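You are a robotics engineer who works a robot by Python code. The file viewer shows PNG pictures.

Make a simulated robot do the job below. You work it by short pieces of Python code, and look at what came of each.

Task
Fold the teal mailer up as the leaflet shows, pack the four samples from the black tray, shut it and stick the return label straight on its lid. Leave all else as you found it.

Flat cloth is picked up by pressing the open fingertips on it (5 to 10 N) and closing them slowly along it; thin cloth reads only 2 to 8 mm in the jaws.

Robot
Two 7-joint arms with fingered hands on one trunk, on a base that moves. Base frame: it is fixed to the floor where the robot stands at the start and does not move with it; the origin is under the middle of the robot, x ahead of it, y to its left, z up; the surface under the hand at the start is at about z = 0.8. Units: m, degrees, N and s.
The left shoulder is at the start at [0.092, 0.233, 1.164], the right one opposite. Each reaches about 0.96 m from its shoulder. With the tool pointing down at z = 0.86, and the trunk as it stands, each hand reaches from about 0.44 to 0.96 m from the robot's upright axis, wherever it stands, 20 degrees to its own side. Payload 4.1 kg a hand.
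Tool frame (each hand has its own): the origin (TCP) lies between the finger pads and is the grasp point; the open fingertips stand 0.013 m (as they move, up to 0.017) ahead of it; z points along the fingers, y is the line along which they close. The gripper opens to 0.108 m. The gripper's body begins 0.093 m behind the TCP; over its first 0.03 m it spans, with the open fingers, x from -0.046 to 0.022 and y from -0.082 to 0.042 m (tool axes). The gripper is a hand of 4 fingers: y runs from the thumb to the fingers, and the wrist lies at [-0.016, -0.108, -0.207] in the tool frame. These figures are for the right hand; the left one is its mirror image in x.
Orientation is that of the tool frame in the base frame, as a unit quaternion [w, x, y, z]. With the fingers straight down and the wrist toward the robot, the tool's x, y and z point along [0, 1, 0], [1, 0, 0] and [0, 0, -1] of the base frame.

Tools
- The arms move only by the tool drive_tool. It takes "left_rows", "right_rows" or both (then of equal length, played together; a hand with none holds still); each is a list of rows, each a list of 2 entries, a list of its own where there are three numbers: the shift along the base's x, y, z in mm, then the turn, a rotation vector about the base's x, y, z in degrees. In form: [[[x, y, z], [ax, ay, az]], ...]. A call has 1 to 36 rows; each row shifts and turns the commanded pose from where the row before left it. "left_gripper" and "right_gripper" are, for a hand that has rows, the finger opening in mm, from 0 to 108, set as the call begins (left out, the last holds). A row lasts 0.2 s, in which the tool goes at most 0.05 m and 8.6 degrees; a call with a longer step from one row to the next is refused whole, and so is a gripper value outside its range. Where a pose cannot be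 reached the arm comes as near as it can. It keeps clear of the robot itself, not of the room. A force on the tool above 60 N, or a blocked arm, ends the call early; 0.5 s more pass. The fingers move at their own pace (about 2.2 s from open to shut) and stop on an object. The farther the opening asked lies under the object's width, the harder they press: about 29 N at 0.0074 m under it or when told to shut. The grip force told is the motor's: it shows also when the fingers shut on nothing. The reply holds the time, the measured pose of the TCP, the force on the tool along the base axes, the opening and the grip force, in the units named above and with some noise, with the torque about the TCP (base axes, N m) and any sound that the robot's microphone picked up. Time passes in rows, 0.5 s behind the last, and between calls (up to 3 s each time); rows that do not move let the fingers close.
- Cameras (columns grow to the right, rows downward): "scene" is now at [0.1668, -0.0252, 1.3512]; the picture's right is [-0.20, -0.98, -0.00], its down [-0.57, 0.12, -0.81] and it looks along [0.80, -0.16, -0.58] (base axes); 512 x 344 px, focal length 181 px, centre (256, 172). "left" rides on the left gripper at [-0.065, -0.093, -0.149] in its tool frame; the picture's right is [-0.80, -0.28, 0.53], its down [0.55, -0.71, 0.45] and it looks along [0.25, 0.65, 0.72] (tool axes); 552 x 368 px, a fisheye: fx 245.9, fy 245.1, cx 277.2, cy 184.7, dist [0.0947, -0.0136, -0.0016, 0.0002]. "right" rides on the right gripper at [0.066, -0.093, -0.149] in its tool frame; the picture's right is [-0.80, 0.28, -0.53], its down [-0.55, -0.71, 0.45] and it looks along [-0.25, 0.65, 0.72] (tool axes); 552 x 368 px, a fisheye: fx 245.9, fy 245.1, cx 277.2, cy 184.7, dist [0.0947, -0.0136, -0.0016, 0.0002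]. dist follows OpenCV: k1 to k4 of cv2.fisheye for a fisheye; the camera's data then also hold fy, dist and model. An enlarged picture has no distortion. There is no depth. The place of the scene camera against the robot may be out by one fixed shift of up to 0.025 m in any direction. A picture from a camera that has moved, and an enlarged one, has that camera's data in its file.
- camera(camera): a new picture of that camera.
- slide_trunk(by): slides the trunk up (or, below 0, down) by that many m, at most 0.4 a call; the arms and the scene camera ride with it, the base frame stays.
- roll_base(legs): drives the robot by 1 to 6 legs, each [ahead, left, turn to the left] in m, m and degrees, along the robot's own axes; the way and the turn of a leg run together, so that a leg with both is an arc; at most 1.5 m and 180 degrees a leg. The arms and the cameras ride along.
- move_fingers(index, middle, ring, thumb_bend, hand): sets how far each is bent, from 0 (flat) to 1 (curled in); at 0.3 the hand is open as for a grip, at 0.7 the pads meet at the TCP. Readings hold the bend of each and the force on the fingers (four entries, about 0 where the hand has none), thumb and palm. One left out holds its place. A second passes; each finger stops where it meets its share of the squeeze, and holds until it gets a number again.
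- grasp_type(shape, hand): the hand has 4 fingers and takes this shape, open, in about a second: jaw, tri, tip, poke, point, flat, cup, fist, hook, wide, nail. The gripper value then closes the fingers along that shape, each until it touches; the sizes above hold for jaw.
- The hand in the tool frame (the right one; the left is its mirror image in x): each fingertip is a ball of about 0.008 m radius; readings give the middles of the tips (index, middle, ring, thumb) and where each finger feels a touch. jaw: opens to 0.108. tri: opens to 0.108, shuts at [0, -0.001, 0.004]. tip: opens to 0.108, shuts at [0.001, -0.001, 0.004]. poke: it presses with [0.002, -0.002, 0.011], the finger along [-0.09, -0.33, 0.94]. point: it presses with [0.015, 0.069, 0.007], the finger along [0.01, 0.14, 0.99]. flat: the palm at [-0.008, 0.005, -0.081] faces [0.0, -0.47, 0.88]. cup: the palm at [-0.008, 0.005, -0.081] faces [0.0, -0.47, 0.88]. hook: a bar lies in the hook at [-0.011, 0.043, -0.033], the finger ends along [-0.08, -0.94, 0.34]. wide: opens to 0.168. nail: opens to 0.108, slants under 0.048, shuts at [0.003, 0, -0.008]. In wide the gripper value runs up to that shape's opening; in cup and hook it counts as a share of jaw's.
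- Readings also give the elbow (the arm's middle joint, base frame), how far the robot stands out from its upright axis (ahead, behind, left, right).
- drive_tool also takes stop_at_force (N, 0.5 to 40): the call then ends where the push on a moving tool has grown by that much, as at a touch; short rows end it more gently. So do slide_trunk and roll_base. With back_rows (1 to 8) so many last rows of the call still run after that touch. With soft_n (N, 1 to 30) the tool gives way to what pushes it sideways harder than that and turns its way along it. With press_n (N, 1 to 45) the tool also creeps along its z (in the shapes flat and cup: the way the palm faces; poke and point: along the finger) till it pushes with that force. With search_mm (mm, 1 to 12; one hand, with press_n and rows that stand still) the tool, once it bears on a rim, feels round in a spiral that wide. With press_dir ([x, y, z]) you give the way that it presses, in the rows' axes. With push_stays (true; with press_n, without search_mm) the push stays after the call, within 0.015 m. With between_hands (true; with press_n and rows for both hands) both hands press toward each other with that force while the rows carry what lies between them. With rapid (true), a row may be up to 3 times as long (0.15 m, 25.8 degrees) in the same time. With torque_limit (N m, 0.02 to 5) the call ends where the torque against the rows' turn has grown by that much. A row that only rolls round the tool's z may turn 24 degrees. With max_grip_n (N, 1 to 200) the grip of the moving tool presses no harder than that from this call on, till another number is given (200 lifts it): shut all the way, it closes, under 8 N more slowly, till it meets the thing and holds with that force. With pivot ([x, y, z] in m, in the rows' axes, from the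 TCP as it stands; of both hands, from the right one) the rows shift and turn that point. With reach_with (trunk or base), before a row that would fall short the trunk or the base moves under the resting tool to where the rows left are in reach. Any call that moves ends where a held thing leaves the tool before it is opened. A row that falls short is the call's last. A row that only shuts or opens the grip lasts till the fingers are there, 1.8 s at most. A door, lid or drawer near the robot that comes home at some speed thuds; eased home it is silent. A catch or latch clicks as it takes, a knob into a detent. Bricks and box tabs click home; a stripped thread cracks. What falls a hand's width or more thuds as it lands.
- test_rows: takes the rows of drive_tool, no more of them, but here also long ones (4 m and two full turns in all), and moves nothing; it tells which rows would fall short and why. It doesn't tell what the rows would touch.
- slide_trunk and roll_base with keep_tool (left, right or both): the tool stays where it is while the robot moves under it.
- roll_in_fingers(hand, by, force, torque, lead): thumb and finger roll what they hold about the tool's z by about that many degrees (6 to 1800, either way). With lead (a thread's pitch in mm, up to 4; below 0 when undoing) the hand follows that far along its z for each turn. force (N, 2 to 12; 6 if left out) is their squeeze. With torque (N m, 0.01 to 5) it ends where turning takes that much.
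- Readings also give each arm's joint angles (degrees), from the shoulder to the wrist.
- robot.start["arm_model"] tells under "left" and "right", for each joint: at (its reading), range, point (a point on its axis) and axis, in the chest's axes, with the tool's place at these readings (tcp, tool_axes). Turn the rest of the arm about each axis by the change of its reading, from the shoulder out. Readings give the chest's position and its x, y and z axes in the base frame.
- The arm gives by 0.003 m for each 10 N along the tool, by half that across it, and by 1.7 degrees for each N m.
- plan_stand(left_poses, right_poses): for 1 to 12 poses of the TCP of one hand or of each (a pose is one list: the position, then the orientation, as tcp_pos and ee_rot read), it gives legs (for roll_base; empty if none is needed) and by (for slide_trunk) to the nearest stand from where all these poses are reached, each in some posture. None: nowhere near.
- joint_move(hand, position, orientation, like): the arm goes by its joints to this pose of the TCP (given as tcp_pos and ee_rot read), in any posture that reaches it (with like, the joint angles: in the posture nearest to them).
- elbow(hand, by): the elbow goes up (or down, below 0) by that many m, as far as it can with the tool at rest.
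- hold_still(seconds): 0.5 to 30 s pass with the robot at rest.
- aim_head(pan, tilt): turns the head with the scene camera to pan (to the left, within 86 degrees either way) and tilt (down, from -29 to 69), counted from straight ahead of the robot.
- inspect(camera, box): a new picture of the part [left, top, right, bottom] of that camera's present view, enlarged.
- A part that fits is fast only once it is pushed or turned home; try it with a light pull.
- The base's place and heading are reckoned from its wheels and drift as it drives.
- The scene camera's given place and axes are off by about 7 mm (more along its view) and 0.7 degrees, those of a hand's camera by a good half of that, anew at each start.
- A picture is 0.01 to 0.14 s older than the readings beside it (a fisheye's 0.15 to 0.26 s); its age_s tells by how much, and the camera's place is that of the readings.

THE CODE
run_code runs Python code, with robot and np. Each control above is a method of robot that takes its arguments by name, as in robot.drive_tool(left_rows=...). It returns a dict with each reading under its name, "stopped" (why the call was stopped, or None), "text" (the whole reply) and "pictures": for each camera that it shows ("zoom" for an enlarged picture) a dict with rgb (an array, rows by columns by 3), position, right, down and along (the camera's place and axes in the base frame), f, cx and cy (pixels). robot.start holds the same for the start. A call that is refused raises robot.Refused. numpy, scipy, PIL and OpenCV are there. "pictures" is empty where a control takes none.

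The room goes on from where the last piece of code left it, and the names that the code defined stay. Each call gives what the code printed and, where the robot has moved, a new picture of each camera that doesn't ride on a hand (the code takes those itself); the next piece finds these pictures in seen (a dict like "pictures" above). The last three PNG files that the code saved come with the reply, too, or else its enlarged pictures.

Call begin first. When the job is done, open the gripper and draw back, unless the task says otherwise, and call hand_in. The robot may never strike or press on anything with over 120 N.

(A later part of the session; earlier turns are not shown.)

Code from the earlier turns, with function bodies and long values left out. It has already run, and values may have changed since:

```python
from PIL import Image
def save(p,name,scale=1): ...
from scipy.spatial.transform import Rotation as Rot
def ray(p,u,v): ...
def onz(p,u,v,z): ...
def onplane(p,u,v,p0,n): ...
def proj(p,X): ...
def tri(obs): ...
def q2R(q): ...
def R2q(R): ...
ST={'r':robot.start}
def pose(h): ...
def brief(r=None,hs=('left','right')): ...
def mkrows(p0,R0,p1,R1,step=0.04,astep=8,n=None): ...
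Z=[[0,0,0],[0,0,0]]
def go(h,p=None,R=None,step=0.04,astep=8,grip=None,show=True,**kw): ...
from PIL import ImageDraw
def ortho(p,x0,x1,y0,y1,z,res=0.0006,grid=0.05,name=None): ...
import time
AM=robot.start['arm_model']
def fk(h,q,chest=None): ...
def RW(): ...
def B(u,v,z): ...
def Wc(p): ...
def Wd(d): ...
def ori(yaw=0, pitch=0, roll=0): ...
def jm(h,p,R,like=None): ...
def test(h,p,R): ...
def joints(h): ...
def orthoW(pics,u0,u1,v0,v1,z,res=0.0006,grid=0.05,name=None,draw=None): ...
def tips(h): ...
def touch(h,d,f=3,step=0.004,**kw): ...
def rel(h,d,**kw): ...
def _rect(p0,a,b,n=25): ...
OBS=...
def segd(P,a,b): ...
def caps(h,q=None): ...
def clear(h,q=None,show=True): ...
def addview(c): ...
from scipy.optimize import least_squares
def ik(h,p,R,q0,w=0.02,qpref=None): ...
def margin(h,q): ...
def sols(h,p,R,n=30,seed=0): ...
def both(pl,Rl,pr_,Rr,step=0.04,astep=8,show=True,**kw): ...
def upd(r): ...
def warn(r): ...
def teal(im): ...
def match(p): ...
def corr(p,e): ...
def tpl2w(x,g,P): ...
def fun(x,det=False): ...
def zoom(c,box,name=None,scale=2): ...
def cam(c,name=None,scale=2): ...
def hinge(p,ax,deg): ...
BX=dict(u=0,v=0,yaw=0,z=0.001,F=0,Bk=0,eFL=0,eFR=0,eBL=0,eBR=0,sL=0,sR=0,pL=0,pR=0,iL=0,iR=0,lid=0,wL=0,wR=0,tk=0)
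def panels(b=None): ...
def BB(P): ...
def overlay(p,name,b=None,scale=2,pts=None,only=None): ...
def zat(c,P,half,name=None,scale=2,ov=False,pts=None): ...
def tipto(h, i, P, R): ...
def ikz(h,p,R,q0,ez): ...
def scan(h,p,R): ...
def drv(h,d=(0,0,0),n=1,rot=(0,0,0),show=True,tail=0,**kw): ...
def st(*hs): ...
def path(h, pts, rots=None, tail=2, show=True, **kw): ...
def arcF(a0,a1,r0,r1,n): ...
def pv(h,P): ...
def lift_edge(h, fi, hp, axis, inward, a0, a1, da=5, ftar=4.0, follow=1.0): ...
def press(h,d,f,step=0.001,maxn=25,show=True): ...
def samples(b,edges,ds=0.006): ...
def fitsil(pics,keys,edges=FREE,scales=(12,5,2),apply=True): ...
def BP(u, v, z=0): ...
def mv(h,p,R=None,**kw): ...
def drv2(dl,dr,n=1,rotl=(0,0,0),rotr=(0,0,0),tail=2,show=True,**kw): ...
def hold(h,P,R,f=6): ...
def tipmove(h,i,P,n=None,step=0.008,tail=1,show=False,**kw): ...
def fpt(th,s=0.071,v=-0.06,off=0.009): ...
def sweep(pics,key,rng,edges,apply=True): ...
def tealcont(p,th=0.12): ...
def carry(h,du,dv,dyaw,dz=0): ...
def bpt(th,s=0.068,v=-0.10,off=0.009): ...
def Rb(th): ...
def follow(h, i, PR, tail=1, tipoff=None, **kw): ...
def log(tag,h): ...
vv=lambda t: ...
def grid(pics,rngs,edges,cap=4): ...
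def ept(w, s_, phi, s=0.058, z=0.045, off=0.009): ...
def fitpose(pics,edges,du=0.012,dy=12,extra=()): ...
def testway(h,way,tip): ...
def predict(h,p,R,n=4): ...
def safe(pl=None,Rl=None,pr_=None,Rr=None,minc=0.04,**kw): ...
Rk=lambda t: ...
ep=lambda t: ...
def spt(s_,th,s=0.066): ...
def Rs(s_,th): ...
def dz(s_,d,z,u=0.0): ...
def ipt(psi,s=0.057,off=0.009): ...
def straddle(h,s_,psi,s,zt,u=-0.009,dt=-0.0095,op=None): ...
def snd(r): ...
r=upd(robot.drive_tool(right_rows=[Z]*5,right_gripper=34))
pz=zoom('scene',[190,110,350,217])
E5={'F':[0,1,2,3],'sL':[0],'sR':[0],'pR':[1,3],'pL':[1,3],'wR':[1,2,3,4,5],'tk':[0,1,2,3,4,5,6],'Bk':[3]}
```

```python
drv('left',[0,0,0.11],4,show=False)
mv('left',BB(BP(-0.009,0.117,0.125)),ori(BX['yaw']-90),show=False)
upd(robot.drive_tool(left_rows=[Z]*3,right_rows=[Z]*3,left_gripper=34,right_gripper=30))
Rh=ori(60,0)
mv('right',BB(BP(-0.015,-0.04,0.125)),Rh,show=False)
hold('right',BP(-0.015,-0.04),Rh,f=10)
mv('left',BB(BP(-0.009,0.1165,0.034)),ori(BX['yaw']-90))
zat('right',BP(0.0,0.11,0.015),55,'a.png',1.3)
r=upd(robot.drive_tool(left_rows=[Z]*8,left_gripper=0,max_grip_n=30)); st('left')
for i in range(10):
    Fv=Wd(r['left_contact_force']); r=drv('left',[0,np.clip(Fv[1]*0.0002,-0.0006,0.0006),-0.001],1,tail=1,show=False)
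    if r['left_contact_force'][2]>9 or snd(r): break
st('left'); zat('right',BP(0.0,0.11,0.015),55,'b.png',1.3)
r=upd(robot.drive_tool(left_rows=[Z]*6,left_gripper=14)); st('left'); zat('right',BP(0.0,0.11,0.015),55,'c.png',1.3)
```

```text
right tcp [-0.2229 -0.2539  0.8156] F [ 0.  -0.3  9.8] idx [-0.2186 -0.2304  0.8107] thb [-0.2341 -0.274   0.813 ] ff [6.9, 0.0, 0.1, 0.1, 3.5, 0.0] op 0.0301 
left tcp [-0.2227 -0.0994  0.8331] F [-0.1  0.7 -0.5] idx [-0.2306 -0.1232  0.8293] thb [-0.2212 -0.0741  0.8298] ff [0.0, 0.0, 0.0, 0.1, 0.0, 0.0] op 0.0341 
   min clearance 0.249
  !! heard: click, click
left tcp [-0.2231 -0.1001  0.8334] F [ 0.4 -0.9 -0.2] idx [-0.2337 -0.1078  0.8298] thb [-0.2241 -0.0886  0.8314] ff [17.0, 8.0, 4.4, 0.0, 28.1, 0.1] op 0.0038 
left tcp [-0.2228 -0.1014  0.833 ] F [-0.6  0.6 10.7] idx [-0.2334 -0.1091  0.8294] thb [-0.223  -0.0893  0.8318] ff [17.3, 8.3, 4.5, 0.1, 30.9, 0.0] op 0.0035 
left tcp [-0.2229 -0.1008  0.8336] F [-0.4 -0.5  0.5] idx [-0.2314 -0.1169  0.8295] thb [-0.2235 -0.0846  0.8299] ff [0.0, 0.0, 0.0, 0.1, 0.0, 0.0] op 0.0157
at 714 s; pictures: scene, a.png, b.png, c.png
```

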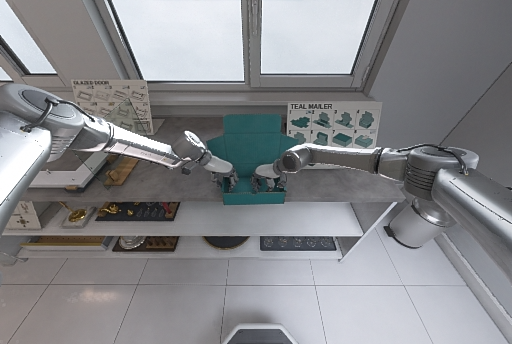

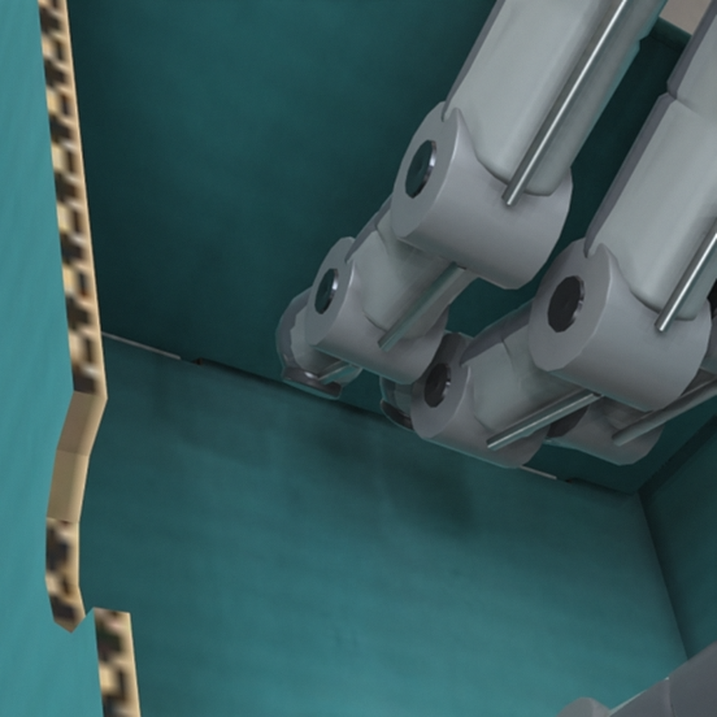

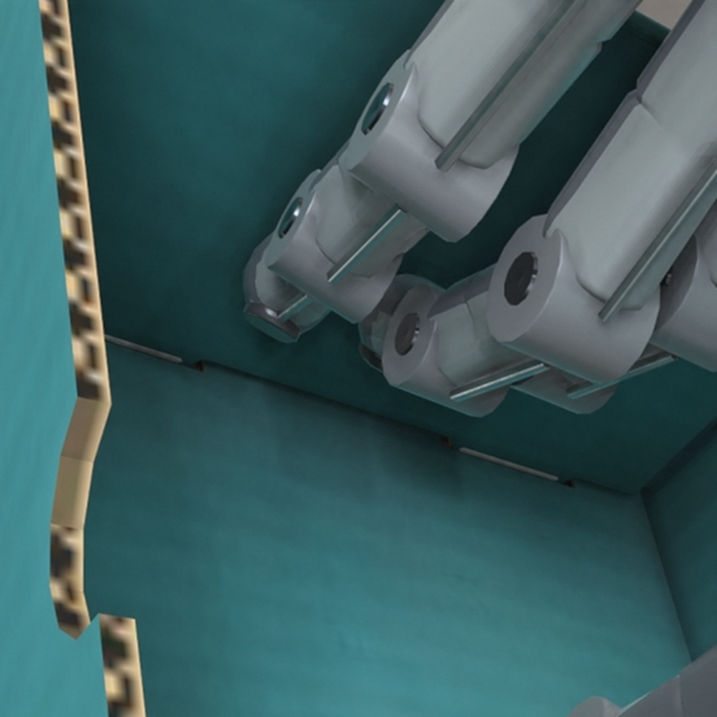

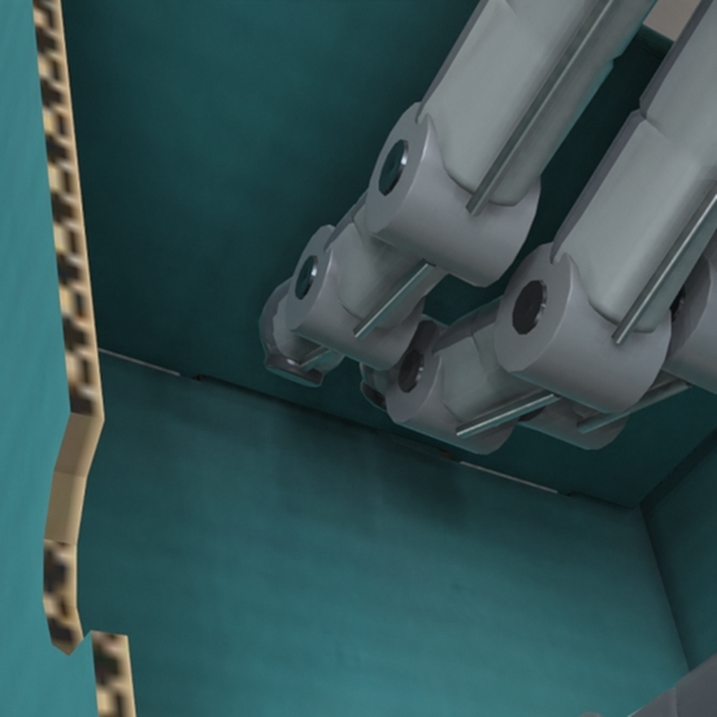

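```python
upd(robot.hold_still(seconds=3))
zat('right',BP(0.04,0.113,0.002),18,'a.png',1.3)
r=upd(robot.drive_tool(left_rows=[Z]*8,left_gripper=0,max_grip_n=30)); st('left'); print(snd(r))
zat('right',BP(0.04,0.113,0.002),18,'b.png',1.3)
r=upd(robot.drive_tool(left_rows=[Z]*6,left_gripper=20)); st('left'); print(snd(r))
zat('right',BP(0.04,0.113,0.002),18,'c.png',1.3)
```

```text
left tcp [-0.2219 -0.1007  0.8323] F [ 0.7 -0.9  1. ] idx [-0.2302 -0.108   0.8277] thb [-0.223  -0.0888  0.8305] ff [17.8, 6.5, 3.3, 0.0, 26.7, 0.0] op 0.003 
[]
left tcp [-0.2222 -0.1006  0.8322] F [ 0.5 -0.5  0.5] idx [-0.2308 -0.1188  0.8274] thb [-0.2218 -0.0822  0.8292] ff [0.1, 0.0, 0.0, 0.0, 0.0, 0.0] op 0.0202 
[]
at 722 s; pictures: scene, a.png, b.png, c.png
```

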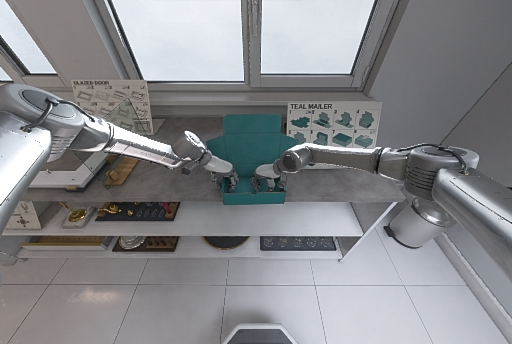

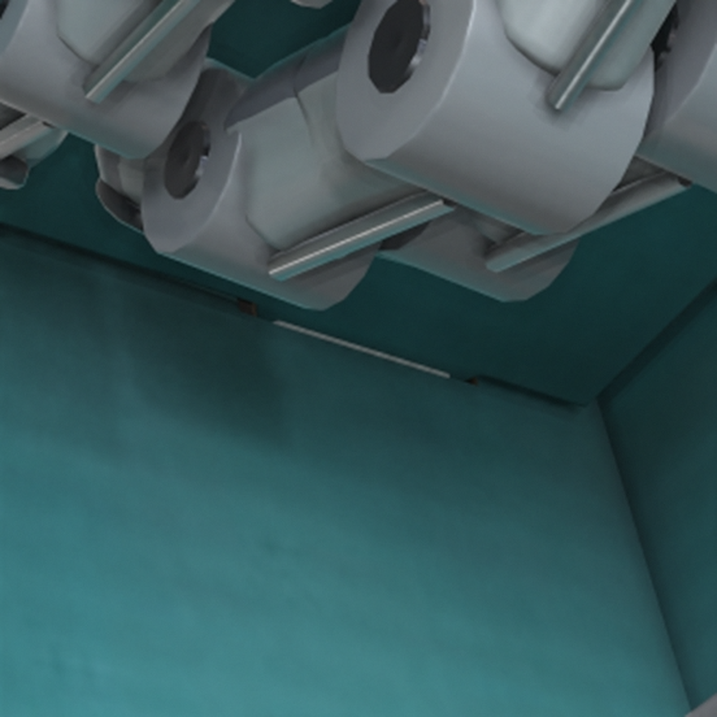

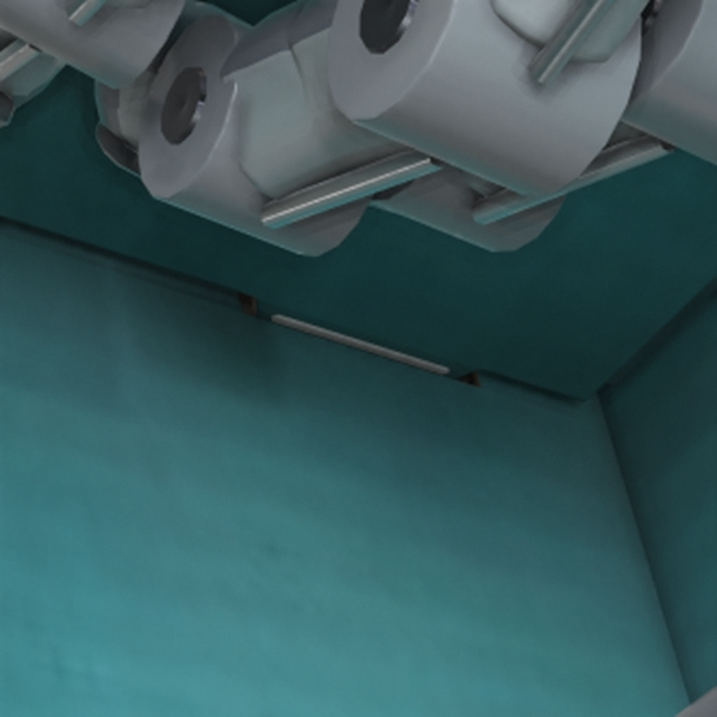

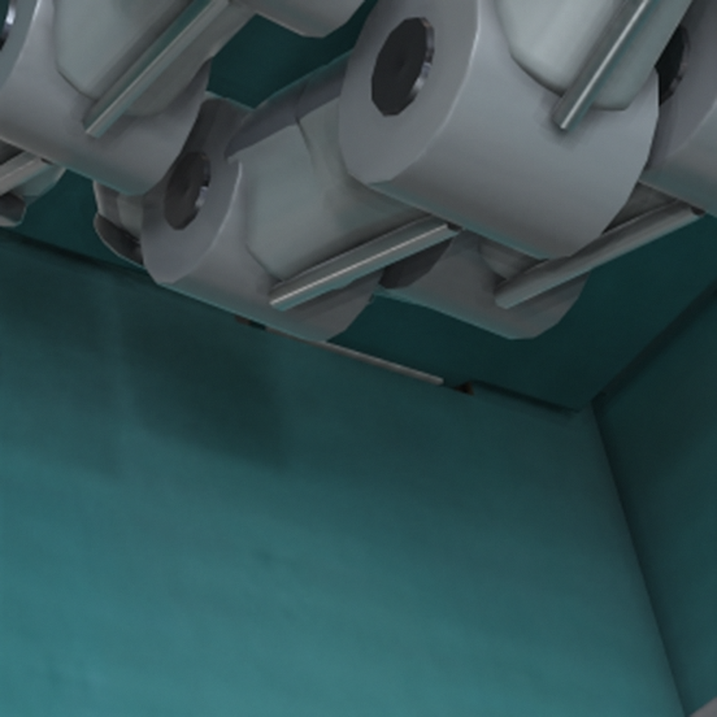

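```python
upd(robot.drive_tool(left_rows=[Z]*3,left_gripper=34))
drv2([0,0,0.09],[0,0,0.115],4,show=False)
safe(BB(BP(-0.081,0.0,0.13)),ori(BX['yaw']),B(-0.30,-0.50,1.02),ori(30),show=False) if False else None
mv('right',B(-0.30,-0.48,1.0),ori(30),show=False)
mv('left',BB(BP(-0.10,0.13,0.15)),ori(-30),show=False)
pz=zoom('scene',[190,100,350,207])
E5={'F':[0,1,2,3],'sL':[0],'sR':[0],'pR':[1,3],'pL':[1,3],'wR':[1,2,3,4,5],'wL':[1,2,3,4,5],'tk':[0,1,2,3,4,5,6],'Bk':[3]}
fitpose([pz],E5,du=0.006,dy=3,extra=['F','Bk','lid']); overlay(pz,'a.png',scale=1.6)
upd(robot.drive_tool(left_rows=[Z]*3,left_gripper=45))
mv('left',BB(BP(-0.082,0.0,0.125)),ori(BX['yaw']),show=False); mv('left',BB(BP(-0.08,0.0,0.05)),ori(BX['yaw'])); joints('left')
r=upd(robot.drive_tool(left_rows=[Z]*8,left_gripper=0,max_grip_n=15)); st('left')
carry('left',0.08,0.13,-BX['yaw'])
upd(robot.drive_tool(left_rows=[Z]*6,left_gripper=40)); drv('left',[0,0,0.08],3,show=False)
mv('left',B(-0.25,0.12,1.05),ori(-20))
```

```text
[(0.95, (-0.2085, -0.2145, 1.7862)), (1.01, (-0.2085, -0.2145, 1.2862)), (1.05, (-0.2085, -0.2145, 2.2862)), (1.17, (-0.2085, -0.2125, 1.7862))]
{'u': -0.2087, 'v': -0.2142, 'yaw': 1.7409, 'F': 85.0704, 'Bk': 85.2967, 'lid': 4.9158} inliers 0.83
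left tcp [-0.2889 -0.2155  0.8504] F [ 0.1 -0.5 -0.4] idx [-0.2582 -0.2236  0.8451] thb [-0.3185 -0.2129  0.8469] ff [0.0, 0.0, 0.1, 0.1, 0.0, 0.1] op 0.0421 
   min clearance 0.254
   left q [89.3, 32.4, -121.2, 115.0, 30.1, -65.1, 131.5] elbow [-0.402  0.067  1.268] wrist [-0.4   -0.202  1.059]
left tcp [-0.2875 -0.2149  0.8496] F [ 0.9 -0.6 -0.8] idx [-0.2826 -0.2237  0.8455] thb [-0.2975 -0.2165  0.8467] ff [8.6, 1.9, 2.2, 0.1, 12.6, 0.0] op 0.0 
left tcp [-0.2079 -0.0835  0.8508] F [-0.1 -0.6 -0.2] idx [-0.2037 -0.0913  0.8469] thb [-0.2179 -0.0847  0.8479] ff [7.8, 1.7, 2.3, 0.0, 11.8, 0.0] op 0.0008 
   clear left {}
left tcp [-0.2489  0.1192  1.0492] F [ 0.1 -0.4 -0.7] idx [-0.2259  0.1015  1.0455] thb [-0.275   0.1311  1.0462] ff [0.0, 0.0, 0.0, 0.0, 0.0, 0.0] op 0.0407 
   min clearance 0.23
at 747 s; pictures: scene, a.png
```

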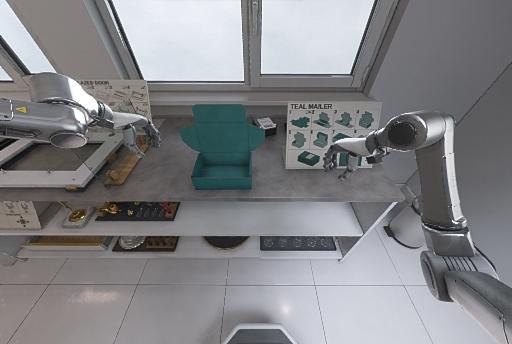

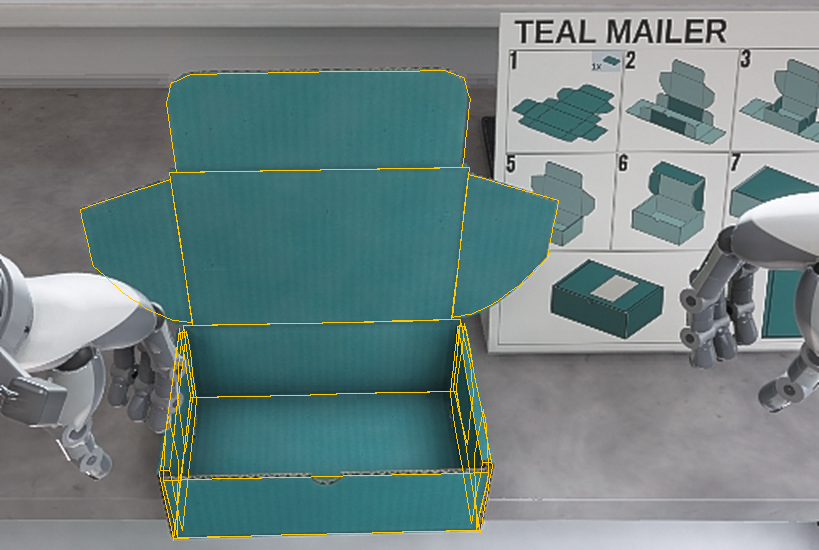

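```python
pz=zoom('scene',[160,95,300,195]); fitpose([pz],E5,du=0.009,dy=6,extra=['F','Bk','lid'])
r=upd(robot.slide_trunk(by=0.17)); print(r['trunk travel left (down, up)'])
upd(robot.grasp_type(shape='fist',hand='right'))
safe(B(-0.30,0.14,1.25),ori(-20),B(-0.28,-0.55,1.25),ori(30))
r=upd(robot.roll_base(legs=[[0.25,-0.05,0]])); print(r['robot x, y, heading'],r['stopped'],Wc([*r['robot x, y, heading'][:2],0])); clear('left'); clear('right')
mv('right',B(0.10,-0.62,1.25),ori(30)); joints('right')
pr=cam('right','a.png',1.5)
```

```text
[(0.75, (-0.13169999999999998, -0.0842, 1.0)), (0.95, (-0.13169999999999998, -0.0842, 0.0)), (1.14, (-0.13169999999999998, -0.0812, 0.0)), (1.15, (-0.12869999999999998, -0.0842, 1.0))]
{'u': -0.1318, 'v': -0.0834, 'yaw': 0.6967, 'F': 85.0455, 'Bk': 86.4992, 'lid': 3.3898} inliers 0.88
[-0.922, 0.018]
left tcp [-0.2999  0.1382  1.2491] F [-0.4 -0.1  1.2] idx [-0.277   0.1203  1.2454] thb [-0.326   0.1503  1.2461] ff [0.1, 0.0, 0.0, 0.1, 0.1, 0.0] op 0.0407 
right tcp [-0.2807 -0.5494  1.2504] F [-0.8 -0.   0.6] idx [-0.2727 -0.5344  1.2667] thb [-0.2665 -0.5306  1.2805] ff [0.1, 0.0, 0.0, 0.0, 0.0, 0.0] op 0.0 
   min clearance 0.293
[-0.031, -0.4237, -7.0] None [-0.62150209 -0.29142591  0.        ]
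   clear left {}
   clear right {'leaflet': (0.179, 'hand')}
right tcp [ 0.0994 -0.6188  1.2489] F [-0.6 -0.2  0.2] idx [ 0.1055 -0.6047  1.2667] thb [ 0.1134 -0.6004  1.2793] ff [0.0, 0.0, 0.0, 0.0, 0.0, 0.0] op 0.0 
   min clearance 0.164
   right q [47.0, 37.3, 8.9, 77.1, -131.0, 96.2, 155.8] elbow [-0.25  -0.722  1.255] wrist [ 0.011 -0.685  1.459]
at 758 s; pictures: scene, a.png
```

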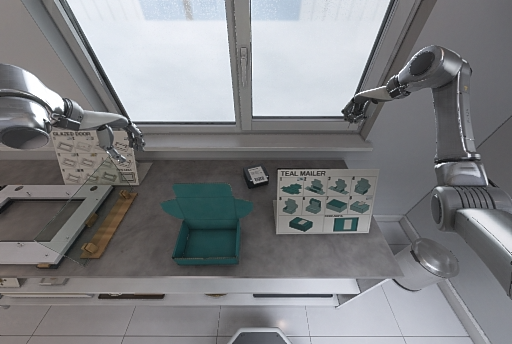

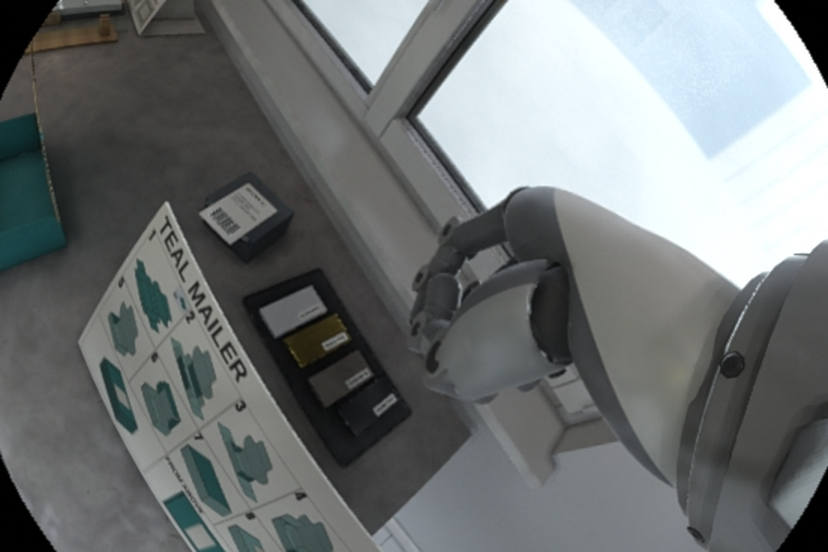

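```python
pA=zoom('right',[155,170,285,320],'a.png',1.8); prA=pr
print(pA['rgb'].shape)
pA2=zoom('right',[120,105,205,185])
mv('right',B(0.14,-0.45,1.22),ori(35),show=False); upd(robot.hold_still(seconds=0.5)); clear('right')
prB=cam('right','b.png',1.5)
orthoW([pA],0.18,0.44,-0.80,-0.38,0.815,res=0.0004,grid=0.02,name='c.png')
```

```text
(552, 552, 3)
   clear right {'leaflet': (0.15, 'hand')}
at 761 s; pictures: scene, a.png, b.png, c.png
```

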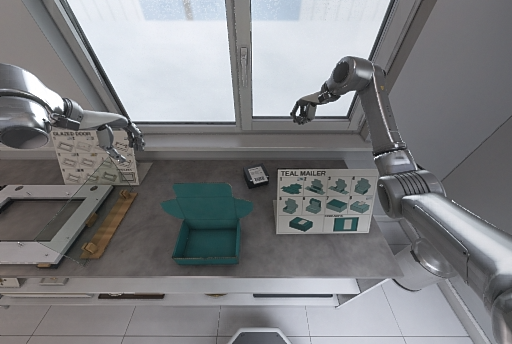

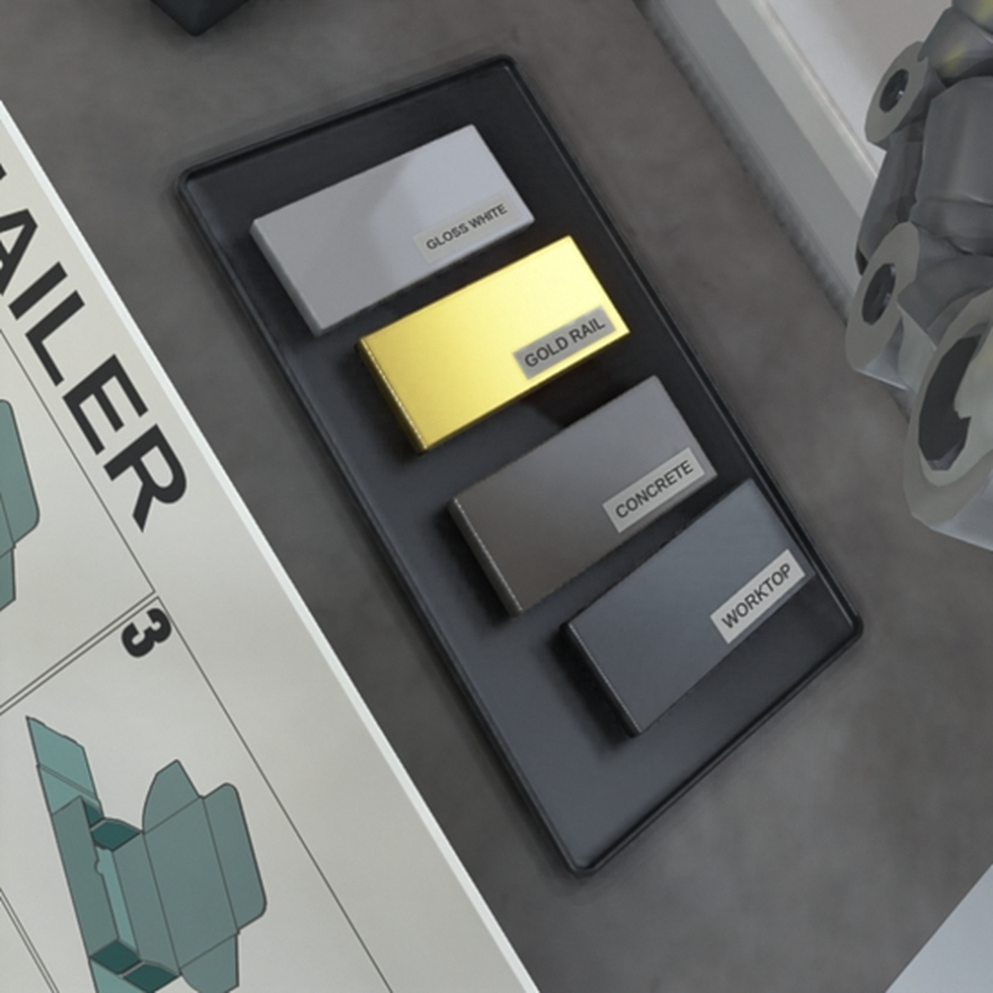

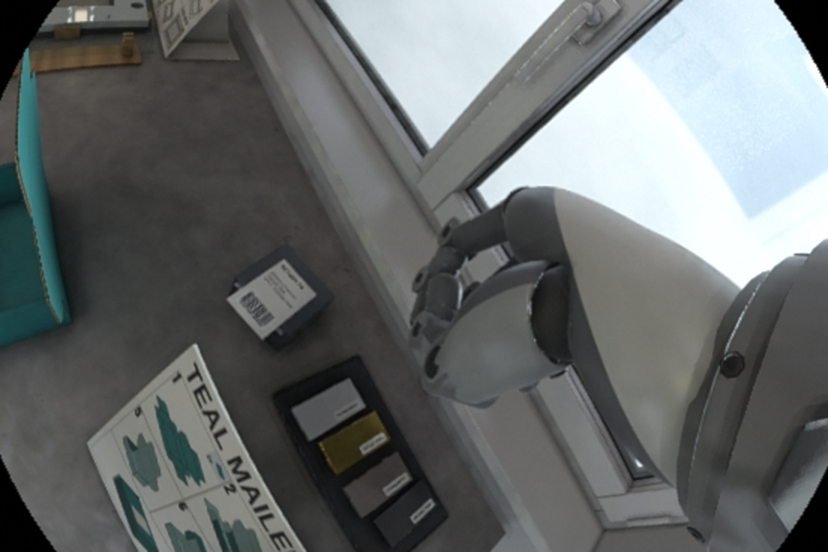

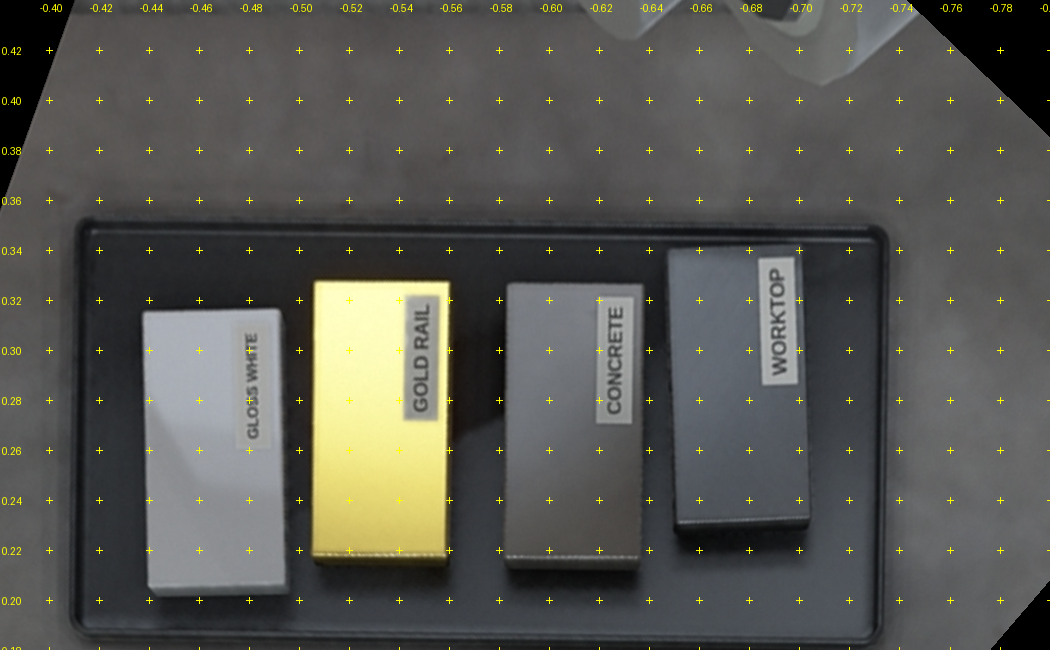

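```python
pB=zoom('right',[170,225,310,368],'a.png',1.5)
X_,e=tri([(prA,166/1.5,202/1.5),(prB,196/1.5,345/1.5)]); print('leaflet TL',Wc(X_).round(3),e)
X_,e=tri([(prA,79/1.5,342/1.5),(prB,87/1.5,443/1.5)]); print('leaflet BL',Wc(X_).round(3),e)
def caps(h,q=None,chest=None):
    q=ST['r'][h+'_joint angles'] if q is None else q
    p,T,pts,ax=fk(h,q,chest); s=1 if h=='right' else -1
    W=Wc; tl=lambda v:W(p+T@np.array([v[0]*s,v[1],v[2]]))
    d=pts[5]-pts[4]; foot=pts[4]+ax[4]*(d@ax[4]); E=pts[5]+(foot-pts[5])*1.2
    fl=T@np.array([0,0.606,0.796])
    return [('upper',W(pts[1]),W(pts[3]),0.07),('fore',W(pts[3]),W(pts[4]),0.065),('fore2',W(pts[4]),W(E),0.052),('wrist',W(pts[5]-fl*0.045),W(pts[5]+fl*0.06),0.06),
            ('cam',tl([0,-0.1,-0.19]),tl([0.066,-0.093,-0.149]),0.025),('hand',tl([-0.012,-0.045,-0.125]),tl([-0.012,0,-0.05]),0.045)]
def drawcaps(p,name,hs=('left','right'),scale=2):
    I=Image.fromarray(p['rgb']).resize((int(p['rgb'].shape[1]*scale),int(p['rgb'].shape[0]*scale)),Image.LANCZOS); D=ImageDraw.Draw(I)
    for h in hs:
        for n,a,b,r in caps(h):
            for k in np.linspace(0,1,4):
                c=BB(a+(b-a)*k); v=c-p['position']; 
                if v@p['along']<0.12: continue
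                e1=np.cross(v,[0,0,1]); e1/=np.linalg.norm(e1); e2=np.cross(v,e1); e2/=np.linalg.norm(e2); t=np.linspace(0,2*np.pi,25)[:,None]
                D.line([tuple(x) for x in proj(p,c+r*(np.cos(t)*e1+np.sin(t)*e2))*scale],fill=(255,80,0))
    for P in OBS.values():
        G=P.reshape(25,25,3)
        for ln in (G[0],G[-1],G[:,0],G[:,-1]): D.line([tuple(x) for x in proj(p,BB(ln))*scale],fill=(0,255,0))
    I.save(name)
drawcaps(cam('scene'),'b.png')
```

```text
leaflet TL [ 0.074 -0.361  1.061] [np.float64(0.0012885297093208254), np.float64(0.0012885297093205227)]
leaflet BL [-0.077 -0.364  0.797] [np.float64(0.0033479409767839608), np.float64(0.0033479409767840796)]
at 761 s; pictures: a.png, b.png
```

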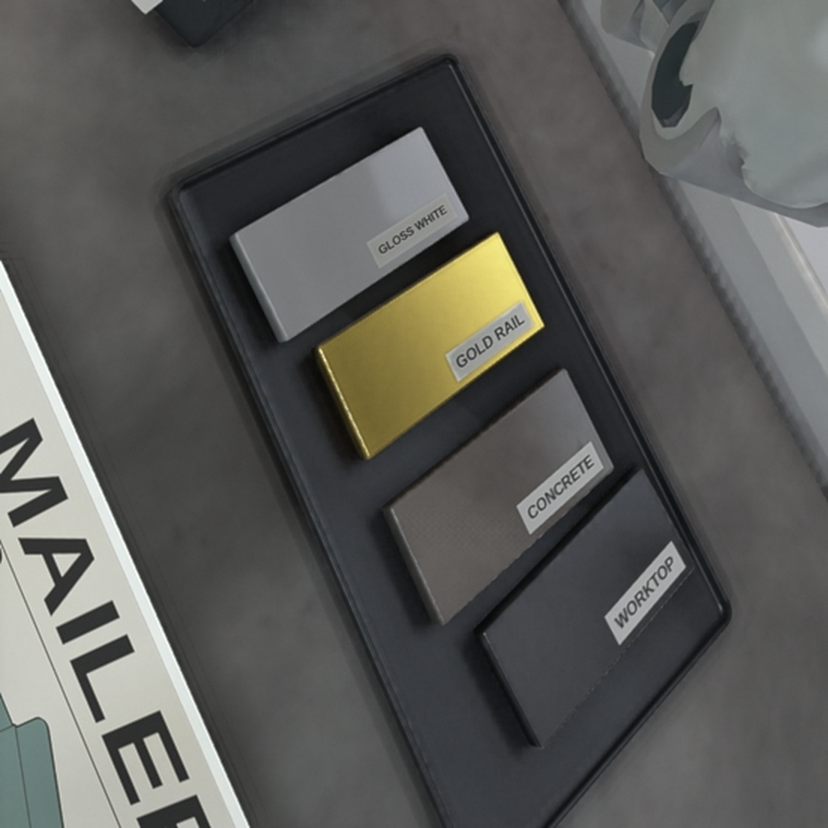

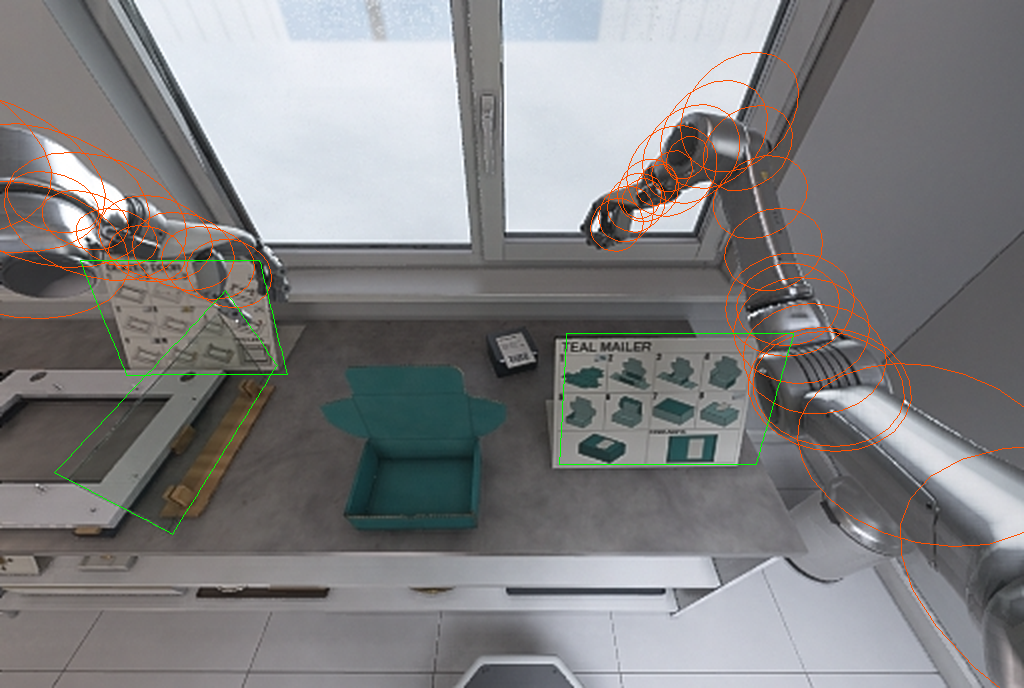

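```python
for a,b in [((473,125),(421,128)),((360,340),(317,348)),((570,236),(498,233)),((630,333),(544,326)),((656,376),(565,369)),((567,624),(480,632)),((512,58),(455,57)),((180,180),(171,193))]:
    X_,e=tri([(pA,a[0]/1.8,a[1]/1.8),(pB,b[0]/1.5,b[1]/1.5)]); print(Wc(X_).round(4),np.round(e[0],4))
OBS['leaflet']=_rect([-0.078,-0.358,0.8],[0,-0.42,0],[0.153,0,0.268])
OBS['sill']=_rect([0.42,0.3,0.8],[0,-1.3,0],[0.0,0,0.14])
ps_=cam('scene')
for uv in [(500,268),(500,296),(500,320)]: print([Wc(onplane(ps_,uv[0]/2,uv[1]/2,BB([u,0,0]),RW().apply([1,0,0]))).round(3) for u in (0.4,0.45,0.5)])
def chest_at(u,v,hd,z):
    C=(RW()*Rot.from_euler('z',hd,degrees=True)).as_matrix(); return (BB([u,v,z])+C@[0.004,0,0],C)
def ikc(h,p,R,chest,q0,wcl=0,ez=None):
    lo,hi=np.array(AM[h]['range']).T; Rm=R.as_matrix()
    def f(q):
        t,T,pts,_=fk(h,q,chest)
        return np.r_[(t-p)*1000,Rot.from_matrix(T@Rm.T).as_rotvec(degrees=True)*3,(pts[3][2]-(ez or 1.6))*5,0.3*np.maximum(0,12-np.minimum(q-lo,hi-q))]
    s=least_squares(f,np.clip(q0,lo+1,hi-1),bounds=(lo,hi),max_nfev=50); return s.x,np.linalg.norm(f(s.x)[:6])
def clr2(h,q,chest,keys=('leaflet',)):
    return min((segd(OBS[k],a,b)-r,n) for n,a,b,r in caps(h,q,chest) for k in keys)
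QA=np.array([90,40,-120,80,30,-30,60.])
for hd,bv in [(0,-0.35),(30,-0.45),(50,-0.5),(70,-0.5),(70,-0.6)]:
    ch=chest_at(-0.565,bv,hd,1.42)
    for yw in (90,0):
        o=[]
        for v in (-0.466,-0.677):
            q,e=ikc('right',B(0.27,v,0.817),ori(yw),ch,QA); c=clr2('right',q,ch); o.append((round(e,1),round(c[0],3),c[1],q.round(0).tolist()))
        print(hd,bv,yw,o)
```

```text
[ 0.3192 -0.4339  0.8029] 0.0027
[ 0.2203 -0.5021  0.8015] 0.0027
[ 0.3312 -0.5039  0.804 ] 0.0024
[ 0.332  -0.5585  0.8017] 0.0025
[ 0.3305 -0.5825  0.8036] 0.0025
[ 0.233  -0.6506  0.8015] 0.0029
[ 0.363  -0.4068  0.7943] 0.0025
[ 0.1919 -0.4039  0.7952] 0.0032
[array([ 0.4  , -0.238,  1.021]), array([ 0.45 , -0.236,  0.989]), array([ 0.5  , -0.235,  0.957])]
[array([ 0.4  , -0.236,  0.924]), array([ 0.45 , -0.234,  0.887]), array([ 0.5  , -0.232,  0.849])]
[array([ 0.4  , -0.234,  0.83 ]), array([ 0.45 , -0.232,  0.787]), array([ 0.5  , -0.23 ,  0.744])]
0 -0.35 90 [(np.float64(93.1), np.float64(-0.048), 'fore2', [63.0, 12.0, -147.0, 19.0, 42.0, 34.0, 46.0]), (np.float64(105.1), np.float64(-0.047), 'fore2', [59.0, 26.0, -147.0, 18.0, 42.0, 40.0, 38.0])]
0 -0.35 0 [(np.float64(30.7), np.float64(-0.046), 'fore2', [61.0, 4.0, -144.0, 18.0, 75.0, -10.0, 87.0]), (np.float64(30.3), np.float64(-0.043), 'fore2', [58.0, 18.0, -136.0, 20.0, 88.0, -2.0, 61.0])]
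30 -0.45 90 [(np.float64(31.1), np.float64(-0.009), 'fore2', [52.0, 34.0, -147.0, 19.0, 49.0, 47.0, 53.0]), (np.float64(41.3), np.float64(-0.018), 'fore2', [44.0, 47.0, -147.0, 19.0, 53.0, 55.0, 42.0])]
30 -0.45 0 [(np.float64(0.0), np.float64(-0.03), 'fore2', [62.0, 39.0, -135.0, 54.0, 27.0, -21.0, 140.0]), (np.float64(0.0), np.float64(-0.024), 'fore2', [46.0, 58.0, -117.0, 47.0, -16.0, -7.0, 160.0])]
50 -0.5 90 [(np.float64(6.2), np.float64(0.016), 'fore2', [40.0, 48.0, -140.0, 19.0, 55.0, 55.0, 53.0]), (np.float64(20.9), np.float64(0.003), 'fore2', [27.0, 57.0, -143.0, 20.0, 68.0, 64.0, 40.0])]
50 -0.5 0 [(np.float64(0.0), np.float64(0.0), 'fore2', [55.0, 60.0, -134.0, 66.0, 13.0, -25.0, 160.0]), (np.float64(0.0), np.float64(-0.013), 'fore2', [19.0, 75.0, -91.0, 60.0, -18.0, -14.0, 160.0])]
70 -0.5 90 [(np.float64(0.1), np.float64(0.034), 'fore2', [21.0, 63.0, -135.0, 31.0, 73.0, 61.0, 41.0]), (np.float64(26.5), np.float64(0.001), 'fore2', [-0.0, 62.0, -135.0, 21.0, 87.0, 70.0, 34.0])]
70 -0.5 0 [(np.float64(0.0), np.float64(0.0), 'wrist', [15.0, 79.0, -93.0, 71.0, 1.0, -27.0, 160.0]), (np.float64(0.0), np.float64(-0.023), 'fore2', [-31.0, 68.0, -33.0, 54.0, -32.0, -8.0, 160.0])]
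70 -0.6 90 [(np.float64(0.1), np.float64(0.039), 'fore2', [31.0, 61.0, -135.0, 34.0, 69.0, 53.0, 45.0]), (np.float64(8.9), np.float64(0.012), 'fore2', [8.0, 61.0, -136.0, 21.0, 82.0, 68.0, 40.0])]
70 -0.6 0 [(np.float64(0.0), np.float64(0.0), 'wrist', [37.0, 73.0, -116.0, 70.0, 14.0, -28.0, 160.0]), (np.float64(0.0), np.float64(-0.007), 'fore2', [-13.0, 78.0, -62.0, 66.0, -13.0, -20.0, 160.0])]
at 761 s; pictures: none, as the robot has not moved
```

```python
LP0=np.array([-0.078,-0.358,0.8]); LA=np.array([0,-1.,0]); LBv=np.array([0.153,0,0.268]); LL=np.linalg.norm(LBv); LBu=LBv/LL
def dleaf(P):
    d=P-LP0; a=np.clip(d@LA,0,0.42); b=np.clip(d@LBu,0,LL); return np.linalg.norm(d-a[:,None]*LA-b[:,None]*LBu,axis=1)
RAD={'upper':0.06,'fore':0.058,'fore2':0.044,'wrist':0.055,'cam':0.025,'hand':0.042}
def cl3(h,q,chest=None):
    return {n:float(dleaf(np.linspace(a,b,14)).min()-RAD[n]) for n,a,b,r in caps(h,q,chest)}
def search(h,P,yaw,n=14,seed=0,fixroll=None,bu=-0.565):
    rg=np.random.default_rng(seed); lo,hi=np.array(AM[h]['range']).T; sg=1 if h=='right' else -1; out=[]
    L=np.r_[lo+8,-0.75,-100,1.2,-25 if fixroll is None else fixroll-0.01]; H=np.r_[hi-8,0.0,100,1.425,25 if fixroll is None else fixroll+0.01]
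    def f(x):
        ch=chest_at(bu,x[7],x[8],x[9]); t,T,pts,_=fk(h,x[:7],ch); c=cl3(h,x[:7],ch)
        return np.r_[(t-BB(P))*1000,Rot.from_matrix(T@ori(yaw,0,x[10]).as_matrix().T).as_rotvec(degrees=True)*3,[max(0,0.12-v)*30 for v in c.values()],x[10]*0.01]
    for i in range(n):
        x0=rg.uniform(L,H); x0[7]=-0.5; x0[8]=sg*rg.uniform(30,90); x0[9]=1.4
        s=least_squares(f,x0,bounds=(L,H),max_nfev=60,x_scale=np.r_[[30]*7,0.2,30,0.1,10]); x=s.x
        if np.linalg.norm(f(x)[:6])<2:
            c=cl3(h,x[:7],chest_at(bu,*x[7:10])); out.append((round(min(c.values()),3),min(c,key=c.get),x))
    out.sort(key=lambda o:-o[0])
    for o in out[:2]: print(h,yaw,o[0],o[1],'q',o[2][:7].round(0).tolist(),'v,hd,z,roll',o[2][7:].round(2).tolist())
    return out
t0=time.time()
for h in ('right','left'):
    for yw in (90,-90,0): search(h,[0.285,-0.677,0.817],yw,n=8,fixroll=0)
print(time.time()-t0)
```

```text
right 90 0.114 fore q [58.0, 84.0, -134.0, 49.0, -146.0, -52.0, -114.0] v,hd,z,roll [-0.75, 67.55, 1.26, -0.01]
right 90 0.105 fore q [32.0, 78.0, -62.0, 52.0, -32.0, 50.0, 93.0] v,hd,z,roll [-0.75, 52.55, 1.2, -0.01]
right -90 0.12 fore q [32.0, 82.0, -121.0, 45.0, -50.0, 52.0, -57.0] v,hd,z,roll [-0.6, 74.29, 1.34, 0.0]
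right -90 0.119 fore q [42.0, 81.0, -125.0, 46.0, -57.0, 53.0, -56.0] v,hd,z,roll [-0.55, 66.25, 1.33, 0.01]
right 0 0.02 wrist q [84.0, 46.0, 139.0, 82.0, -55.0, -45.0, -82.0] v,hd,z,roll [-0.54, 54.48, 1.2, -0.01]
right 0 0.02 wrist q [-24.0, 75.0, -45.0, 53.0, 156.0, 6.0, -18.0] v,hd,z,roll [-0.42, 70.9, 1.41, 0.01]
left 90 0.12 fore q [47.0, 73.0, -139.0, 42.0, -43.0, 53.0, -56.0] v,hd,z,roll [-0.72, -69.09, 1.35, -0.0]
left 90 0.12 fore q [51.0, 79.0, -129.0, 48.0, -58.0, 58.0, -50.0] v,hd,z,roll [-0.71, -68.87, 1.31, -0.0]
left -90 0.118 fore q [54.0, 85.0, -128.0, 50.0, -148.0, -50.0, -113.0] v,hd,z,roll [-0.57, -70.52, 1.27, 0.01]
left -90 0.089 fore q [15.0, 82.0, -54.0, 54.0, 156.0, -39.0, -84.0] v,hd,z,roll [-0.52, -72.11, 1.31, 0.01]
left 0 0.02 wrist q [55.0, 25.0, 139.0, 13.0, 42.0, 23.0, -135.0] v,hd,z,roll [-0.4, -54.19, 1.42, 0.01]
left 0 0.02 wrist q [82.0, 52.0, 139.0, 86.0, -53.0, -46.0, -82.0] v,hd,z,roll [-0.75, -63.91, 1.2, 0.01]
47.22733950614929
at 761 s; pictures: none, as the robot has not moved
```

```python
SAM={'white':(0.261,-0.466,1.2),'gold':(0.273,-0.533,-0.3),'concrete':(0.272,-0.610,-0.3),'worktop':(0.287,-0.676,1.5)}
def ikq(h,p,R,chest,q0,wq=0.01):
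    lo,hi=np.array(AM[h]['range']).T; Rm=R.as_matrix(); q0=np.array(q0,float)
    def f(q):
        t,T,pts,_=fk(h,q,chest); c=cl3(h,q,chest)
        return np.r_[(t-p)*1000,Rot.from_matrix(T@Rm.T).as_rotvec(degrees=True)*3,[max(0,0.12-v)*30 for v in c.values()],wq*(q-q0),0.3*np.maximum(0,12-np.minimum(q-lo,hi-q))]
    s=least_squares(f,np.clip(q0,lo+1,hi-1),bounds=(lo,hi),max_nfev=50); return s.x,np.linalg.norm(f(s.x)[:6])
QB=np.array([42,81,-125,46,-57,53,-56.])
for st_ in [(-0.575,-0.55,62,1.36),(-0.59,-0.55,62,1.36),(-0.575,-0.45,55,1.40)]:
    ch=chest_at(*st_); print(st_)
    for nm,P in [(k,[v[0],v[1],0.817]) for k,v in SAM.items()]+[('above',[0.27,-0.5,1.0]),('over',[0.15,-0.35,1.16]),('boxtop',[-0.14,-0.1,1.16]),('box',[-0.14,-0.1,0.82])]:
        q,e=ikq('right',BB(P),ori(-90),ch,QB); c=cl3('right',q,ch); cp=caps('right',q,ch)
        print('  ',nm,round(e,1),q.round(0).tolist(),round(min(c.values()),3),min(c,key=c.get),'elbow',cp[1][1].round(2),'E',cp[2][2].round(2))
```

```text
(-0.575, -0.55, 62, 1.36)
   white 0.2 [54.0, 53.0, -135.0, 23.0, -48.0, 70.0, -52.0] 0.076 fore elbow [ 0.02 -0.48  1.24] E [ 0.29 -0.41  1.06]
   gold 0.1 [53.0, 60.0, -135.0, 29.0, -49.0, 64.0, -54.0] 0.091 fore elbow [ 0.03 -0.52  1.25] E [ 0.3  -0.48  1.06]
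   concrete 0.0 [51.0, 67.0, -135.0, 37.0, -50.0, 57.0, -54.0] 0.107 fore elbow [ 0.05 -0.57  1.27] E [ 0.3  -0.55  1.06]
   worktop 0.0 [45.0, 69.0, -135.0, 34.0, -45.0, 54.0, -62.0] 0.104 fore elbow [ 0.04 -0.6   1.27] E [ 0.31 -0.62  1.07]
   above 0.0 [76.0, 79.0, -127.0, 55.0, -73.0, 78.0, -43.0] 0.141 hand elbow [ 0.06 -0.56  1.41] E [ 0.31 -0.43  1.24]
   over 0.0 [99.0, 78.0, -122.0, 74.0, -75.0, 101.0, -24.0] 0.114 hand elbow [ 0.04 -0.53  1.5 ] E [ 0.21 -0.27  1.39]
   boxtop 0.0 [105.0, 37.0, -121.0, 65.0, -48.0, 100.0, 4.0] 0.33 hand elbow [-0.09 -0.29  1.49] E [-0.08  0.01  1.36]
   box 0.0 [70.0, 12.0, -126.0, 23.0, -53.0, 89.0, -10.0] 0.234 fore elbow [-0.17 -0.26  1.22] E [-0.08 -0.    1.03]
(-0.59, -0.55, 62, 1.36)
   white 1.5 [50.0, 50.0, -136.0, 11.0, -43.0, 74.0, -58.0] 0.052 fore elbow [-0.01 -0.49  1.21] E [ 0.28 -0.41  1.06]
   gold 0.3 [49.0, 57.0, -135.0, 20.0, -44.0, 68.0, -59.0] 0.071 fore elbow [ 0.01 -0.52  1.23] E [ 0.3  -0.48  1.06]
   concrete 0.1 [48.0, 65.0, -135.0, 31.0, -47.0, 59.0, -59.0] 0.092 fore elbow [ 0.03 -0.56  1.26] E [ 0.3  -0.56  1.06]
   worktop 0.1 [42.0, 67.0, -135.0, 26.0, -40.0, 57.0, -66.0] 0.085 fore elbow [ 0.02 -0.6   1.25] E [ 0.3  -0.63  1.07]
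   above 0.0 [74.0, 78.0, -125.0, 50.0, -72.0, 79.0, -47.0] 0.141 hand elbow [ 0.04 -0.56  1.4 ] E [ 0.31 -0.44  1.24]
   over 0.0 [99.0, 77.0, -123.0, 70.0, -75.0, 100.0, -27.0] 0.114 hand elbow [ 0.02 -0.53  1.5 ] E [ 0.2  -0.27  1.39]
   boxtop 0.0 [104.0, 38.0, -121.0, 64.0, -48.0, 101.0, 2.0] 0.33 hand elbow [-0.1  -0.3   1.49] E [-0.08  0.01  1.37]
   box 0.0 [69.0, 12.0, -126.0, 19.0, -53.0, 90.0, -12.0] 0.234 hand elbow [-0.19 -0.27  1.21] E [-0.08 -0.01  1.04]
(-0.575, -0.45, 55, 1.4)
   white 0.3 [49.0, 49.0, -135.0, 16.0, -47.0, 67.0, -57.0] 0.074 fore elbow [ 0.01 -0.45  1.24] E [ 0.29 -0.41  1.06]
   gold 0.2 [46.0, 54.0, -135.0, 19.0, -46.0, 62.0, -61.0] 0.081 fore elbow [ 0.01 -0.49  1.24] E [ 0.29 -0.48  1.07]
   concrete 0.1 [44.0, 60.0, -135.0, 25.0, -45.0, 55.0, -63.0] 0.092 fore elbow [ 0.02 -0.53  1.26] E [ 0.29 -0.56  1.07]
   worktop 1.1 [34.0, 59.0, -136.0, 12.0, -33.0, 57.0, -75.0] 0.068 fore elbow [ 0.   -0.57  1.23] E [ 0.29 -0.63  1.07]
   above 0.0 [73.0, 76.0, -127.0, 55.0, -75.0, 72.0, -46.0] 0.141 hand elbow [ 0.05 -0.53  1.43] E [ 0.31 -0.44  1.24]
   over 0.0 [95.0, 79.0, -120.0, 81.0, -80.0, 96.0, -23.0] 0.114 hand elbow [ 0.04 -0.52  1.52] E [ 0.21 -0.27  1.39]
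   boxtop 0.0 [104.0, 39.0, -119.0, 82.0, -53.0, 92.0, 11.0] 0.33 hand elbow [-0.06 -0.26  1.53] E [-0.08  0.02  1.36]
   box 0.0 [66.0, 17.0, -113.0, 41.0, -72.0, 83.0, 0.0] 0.225 fore elbow [-0.12 -0.24  1.25] E [-0.08  0.01  1.03]
at 761 s; pictures: none, as the robot has not moved
```

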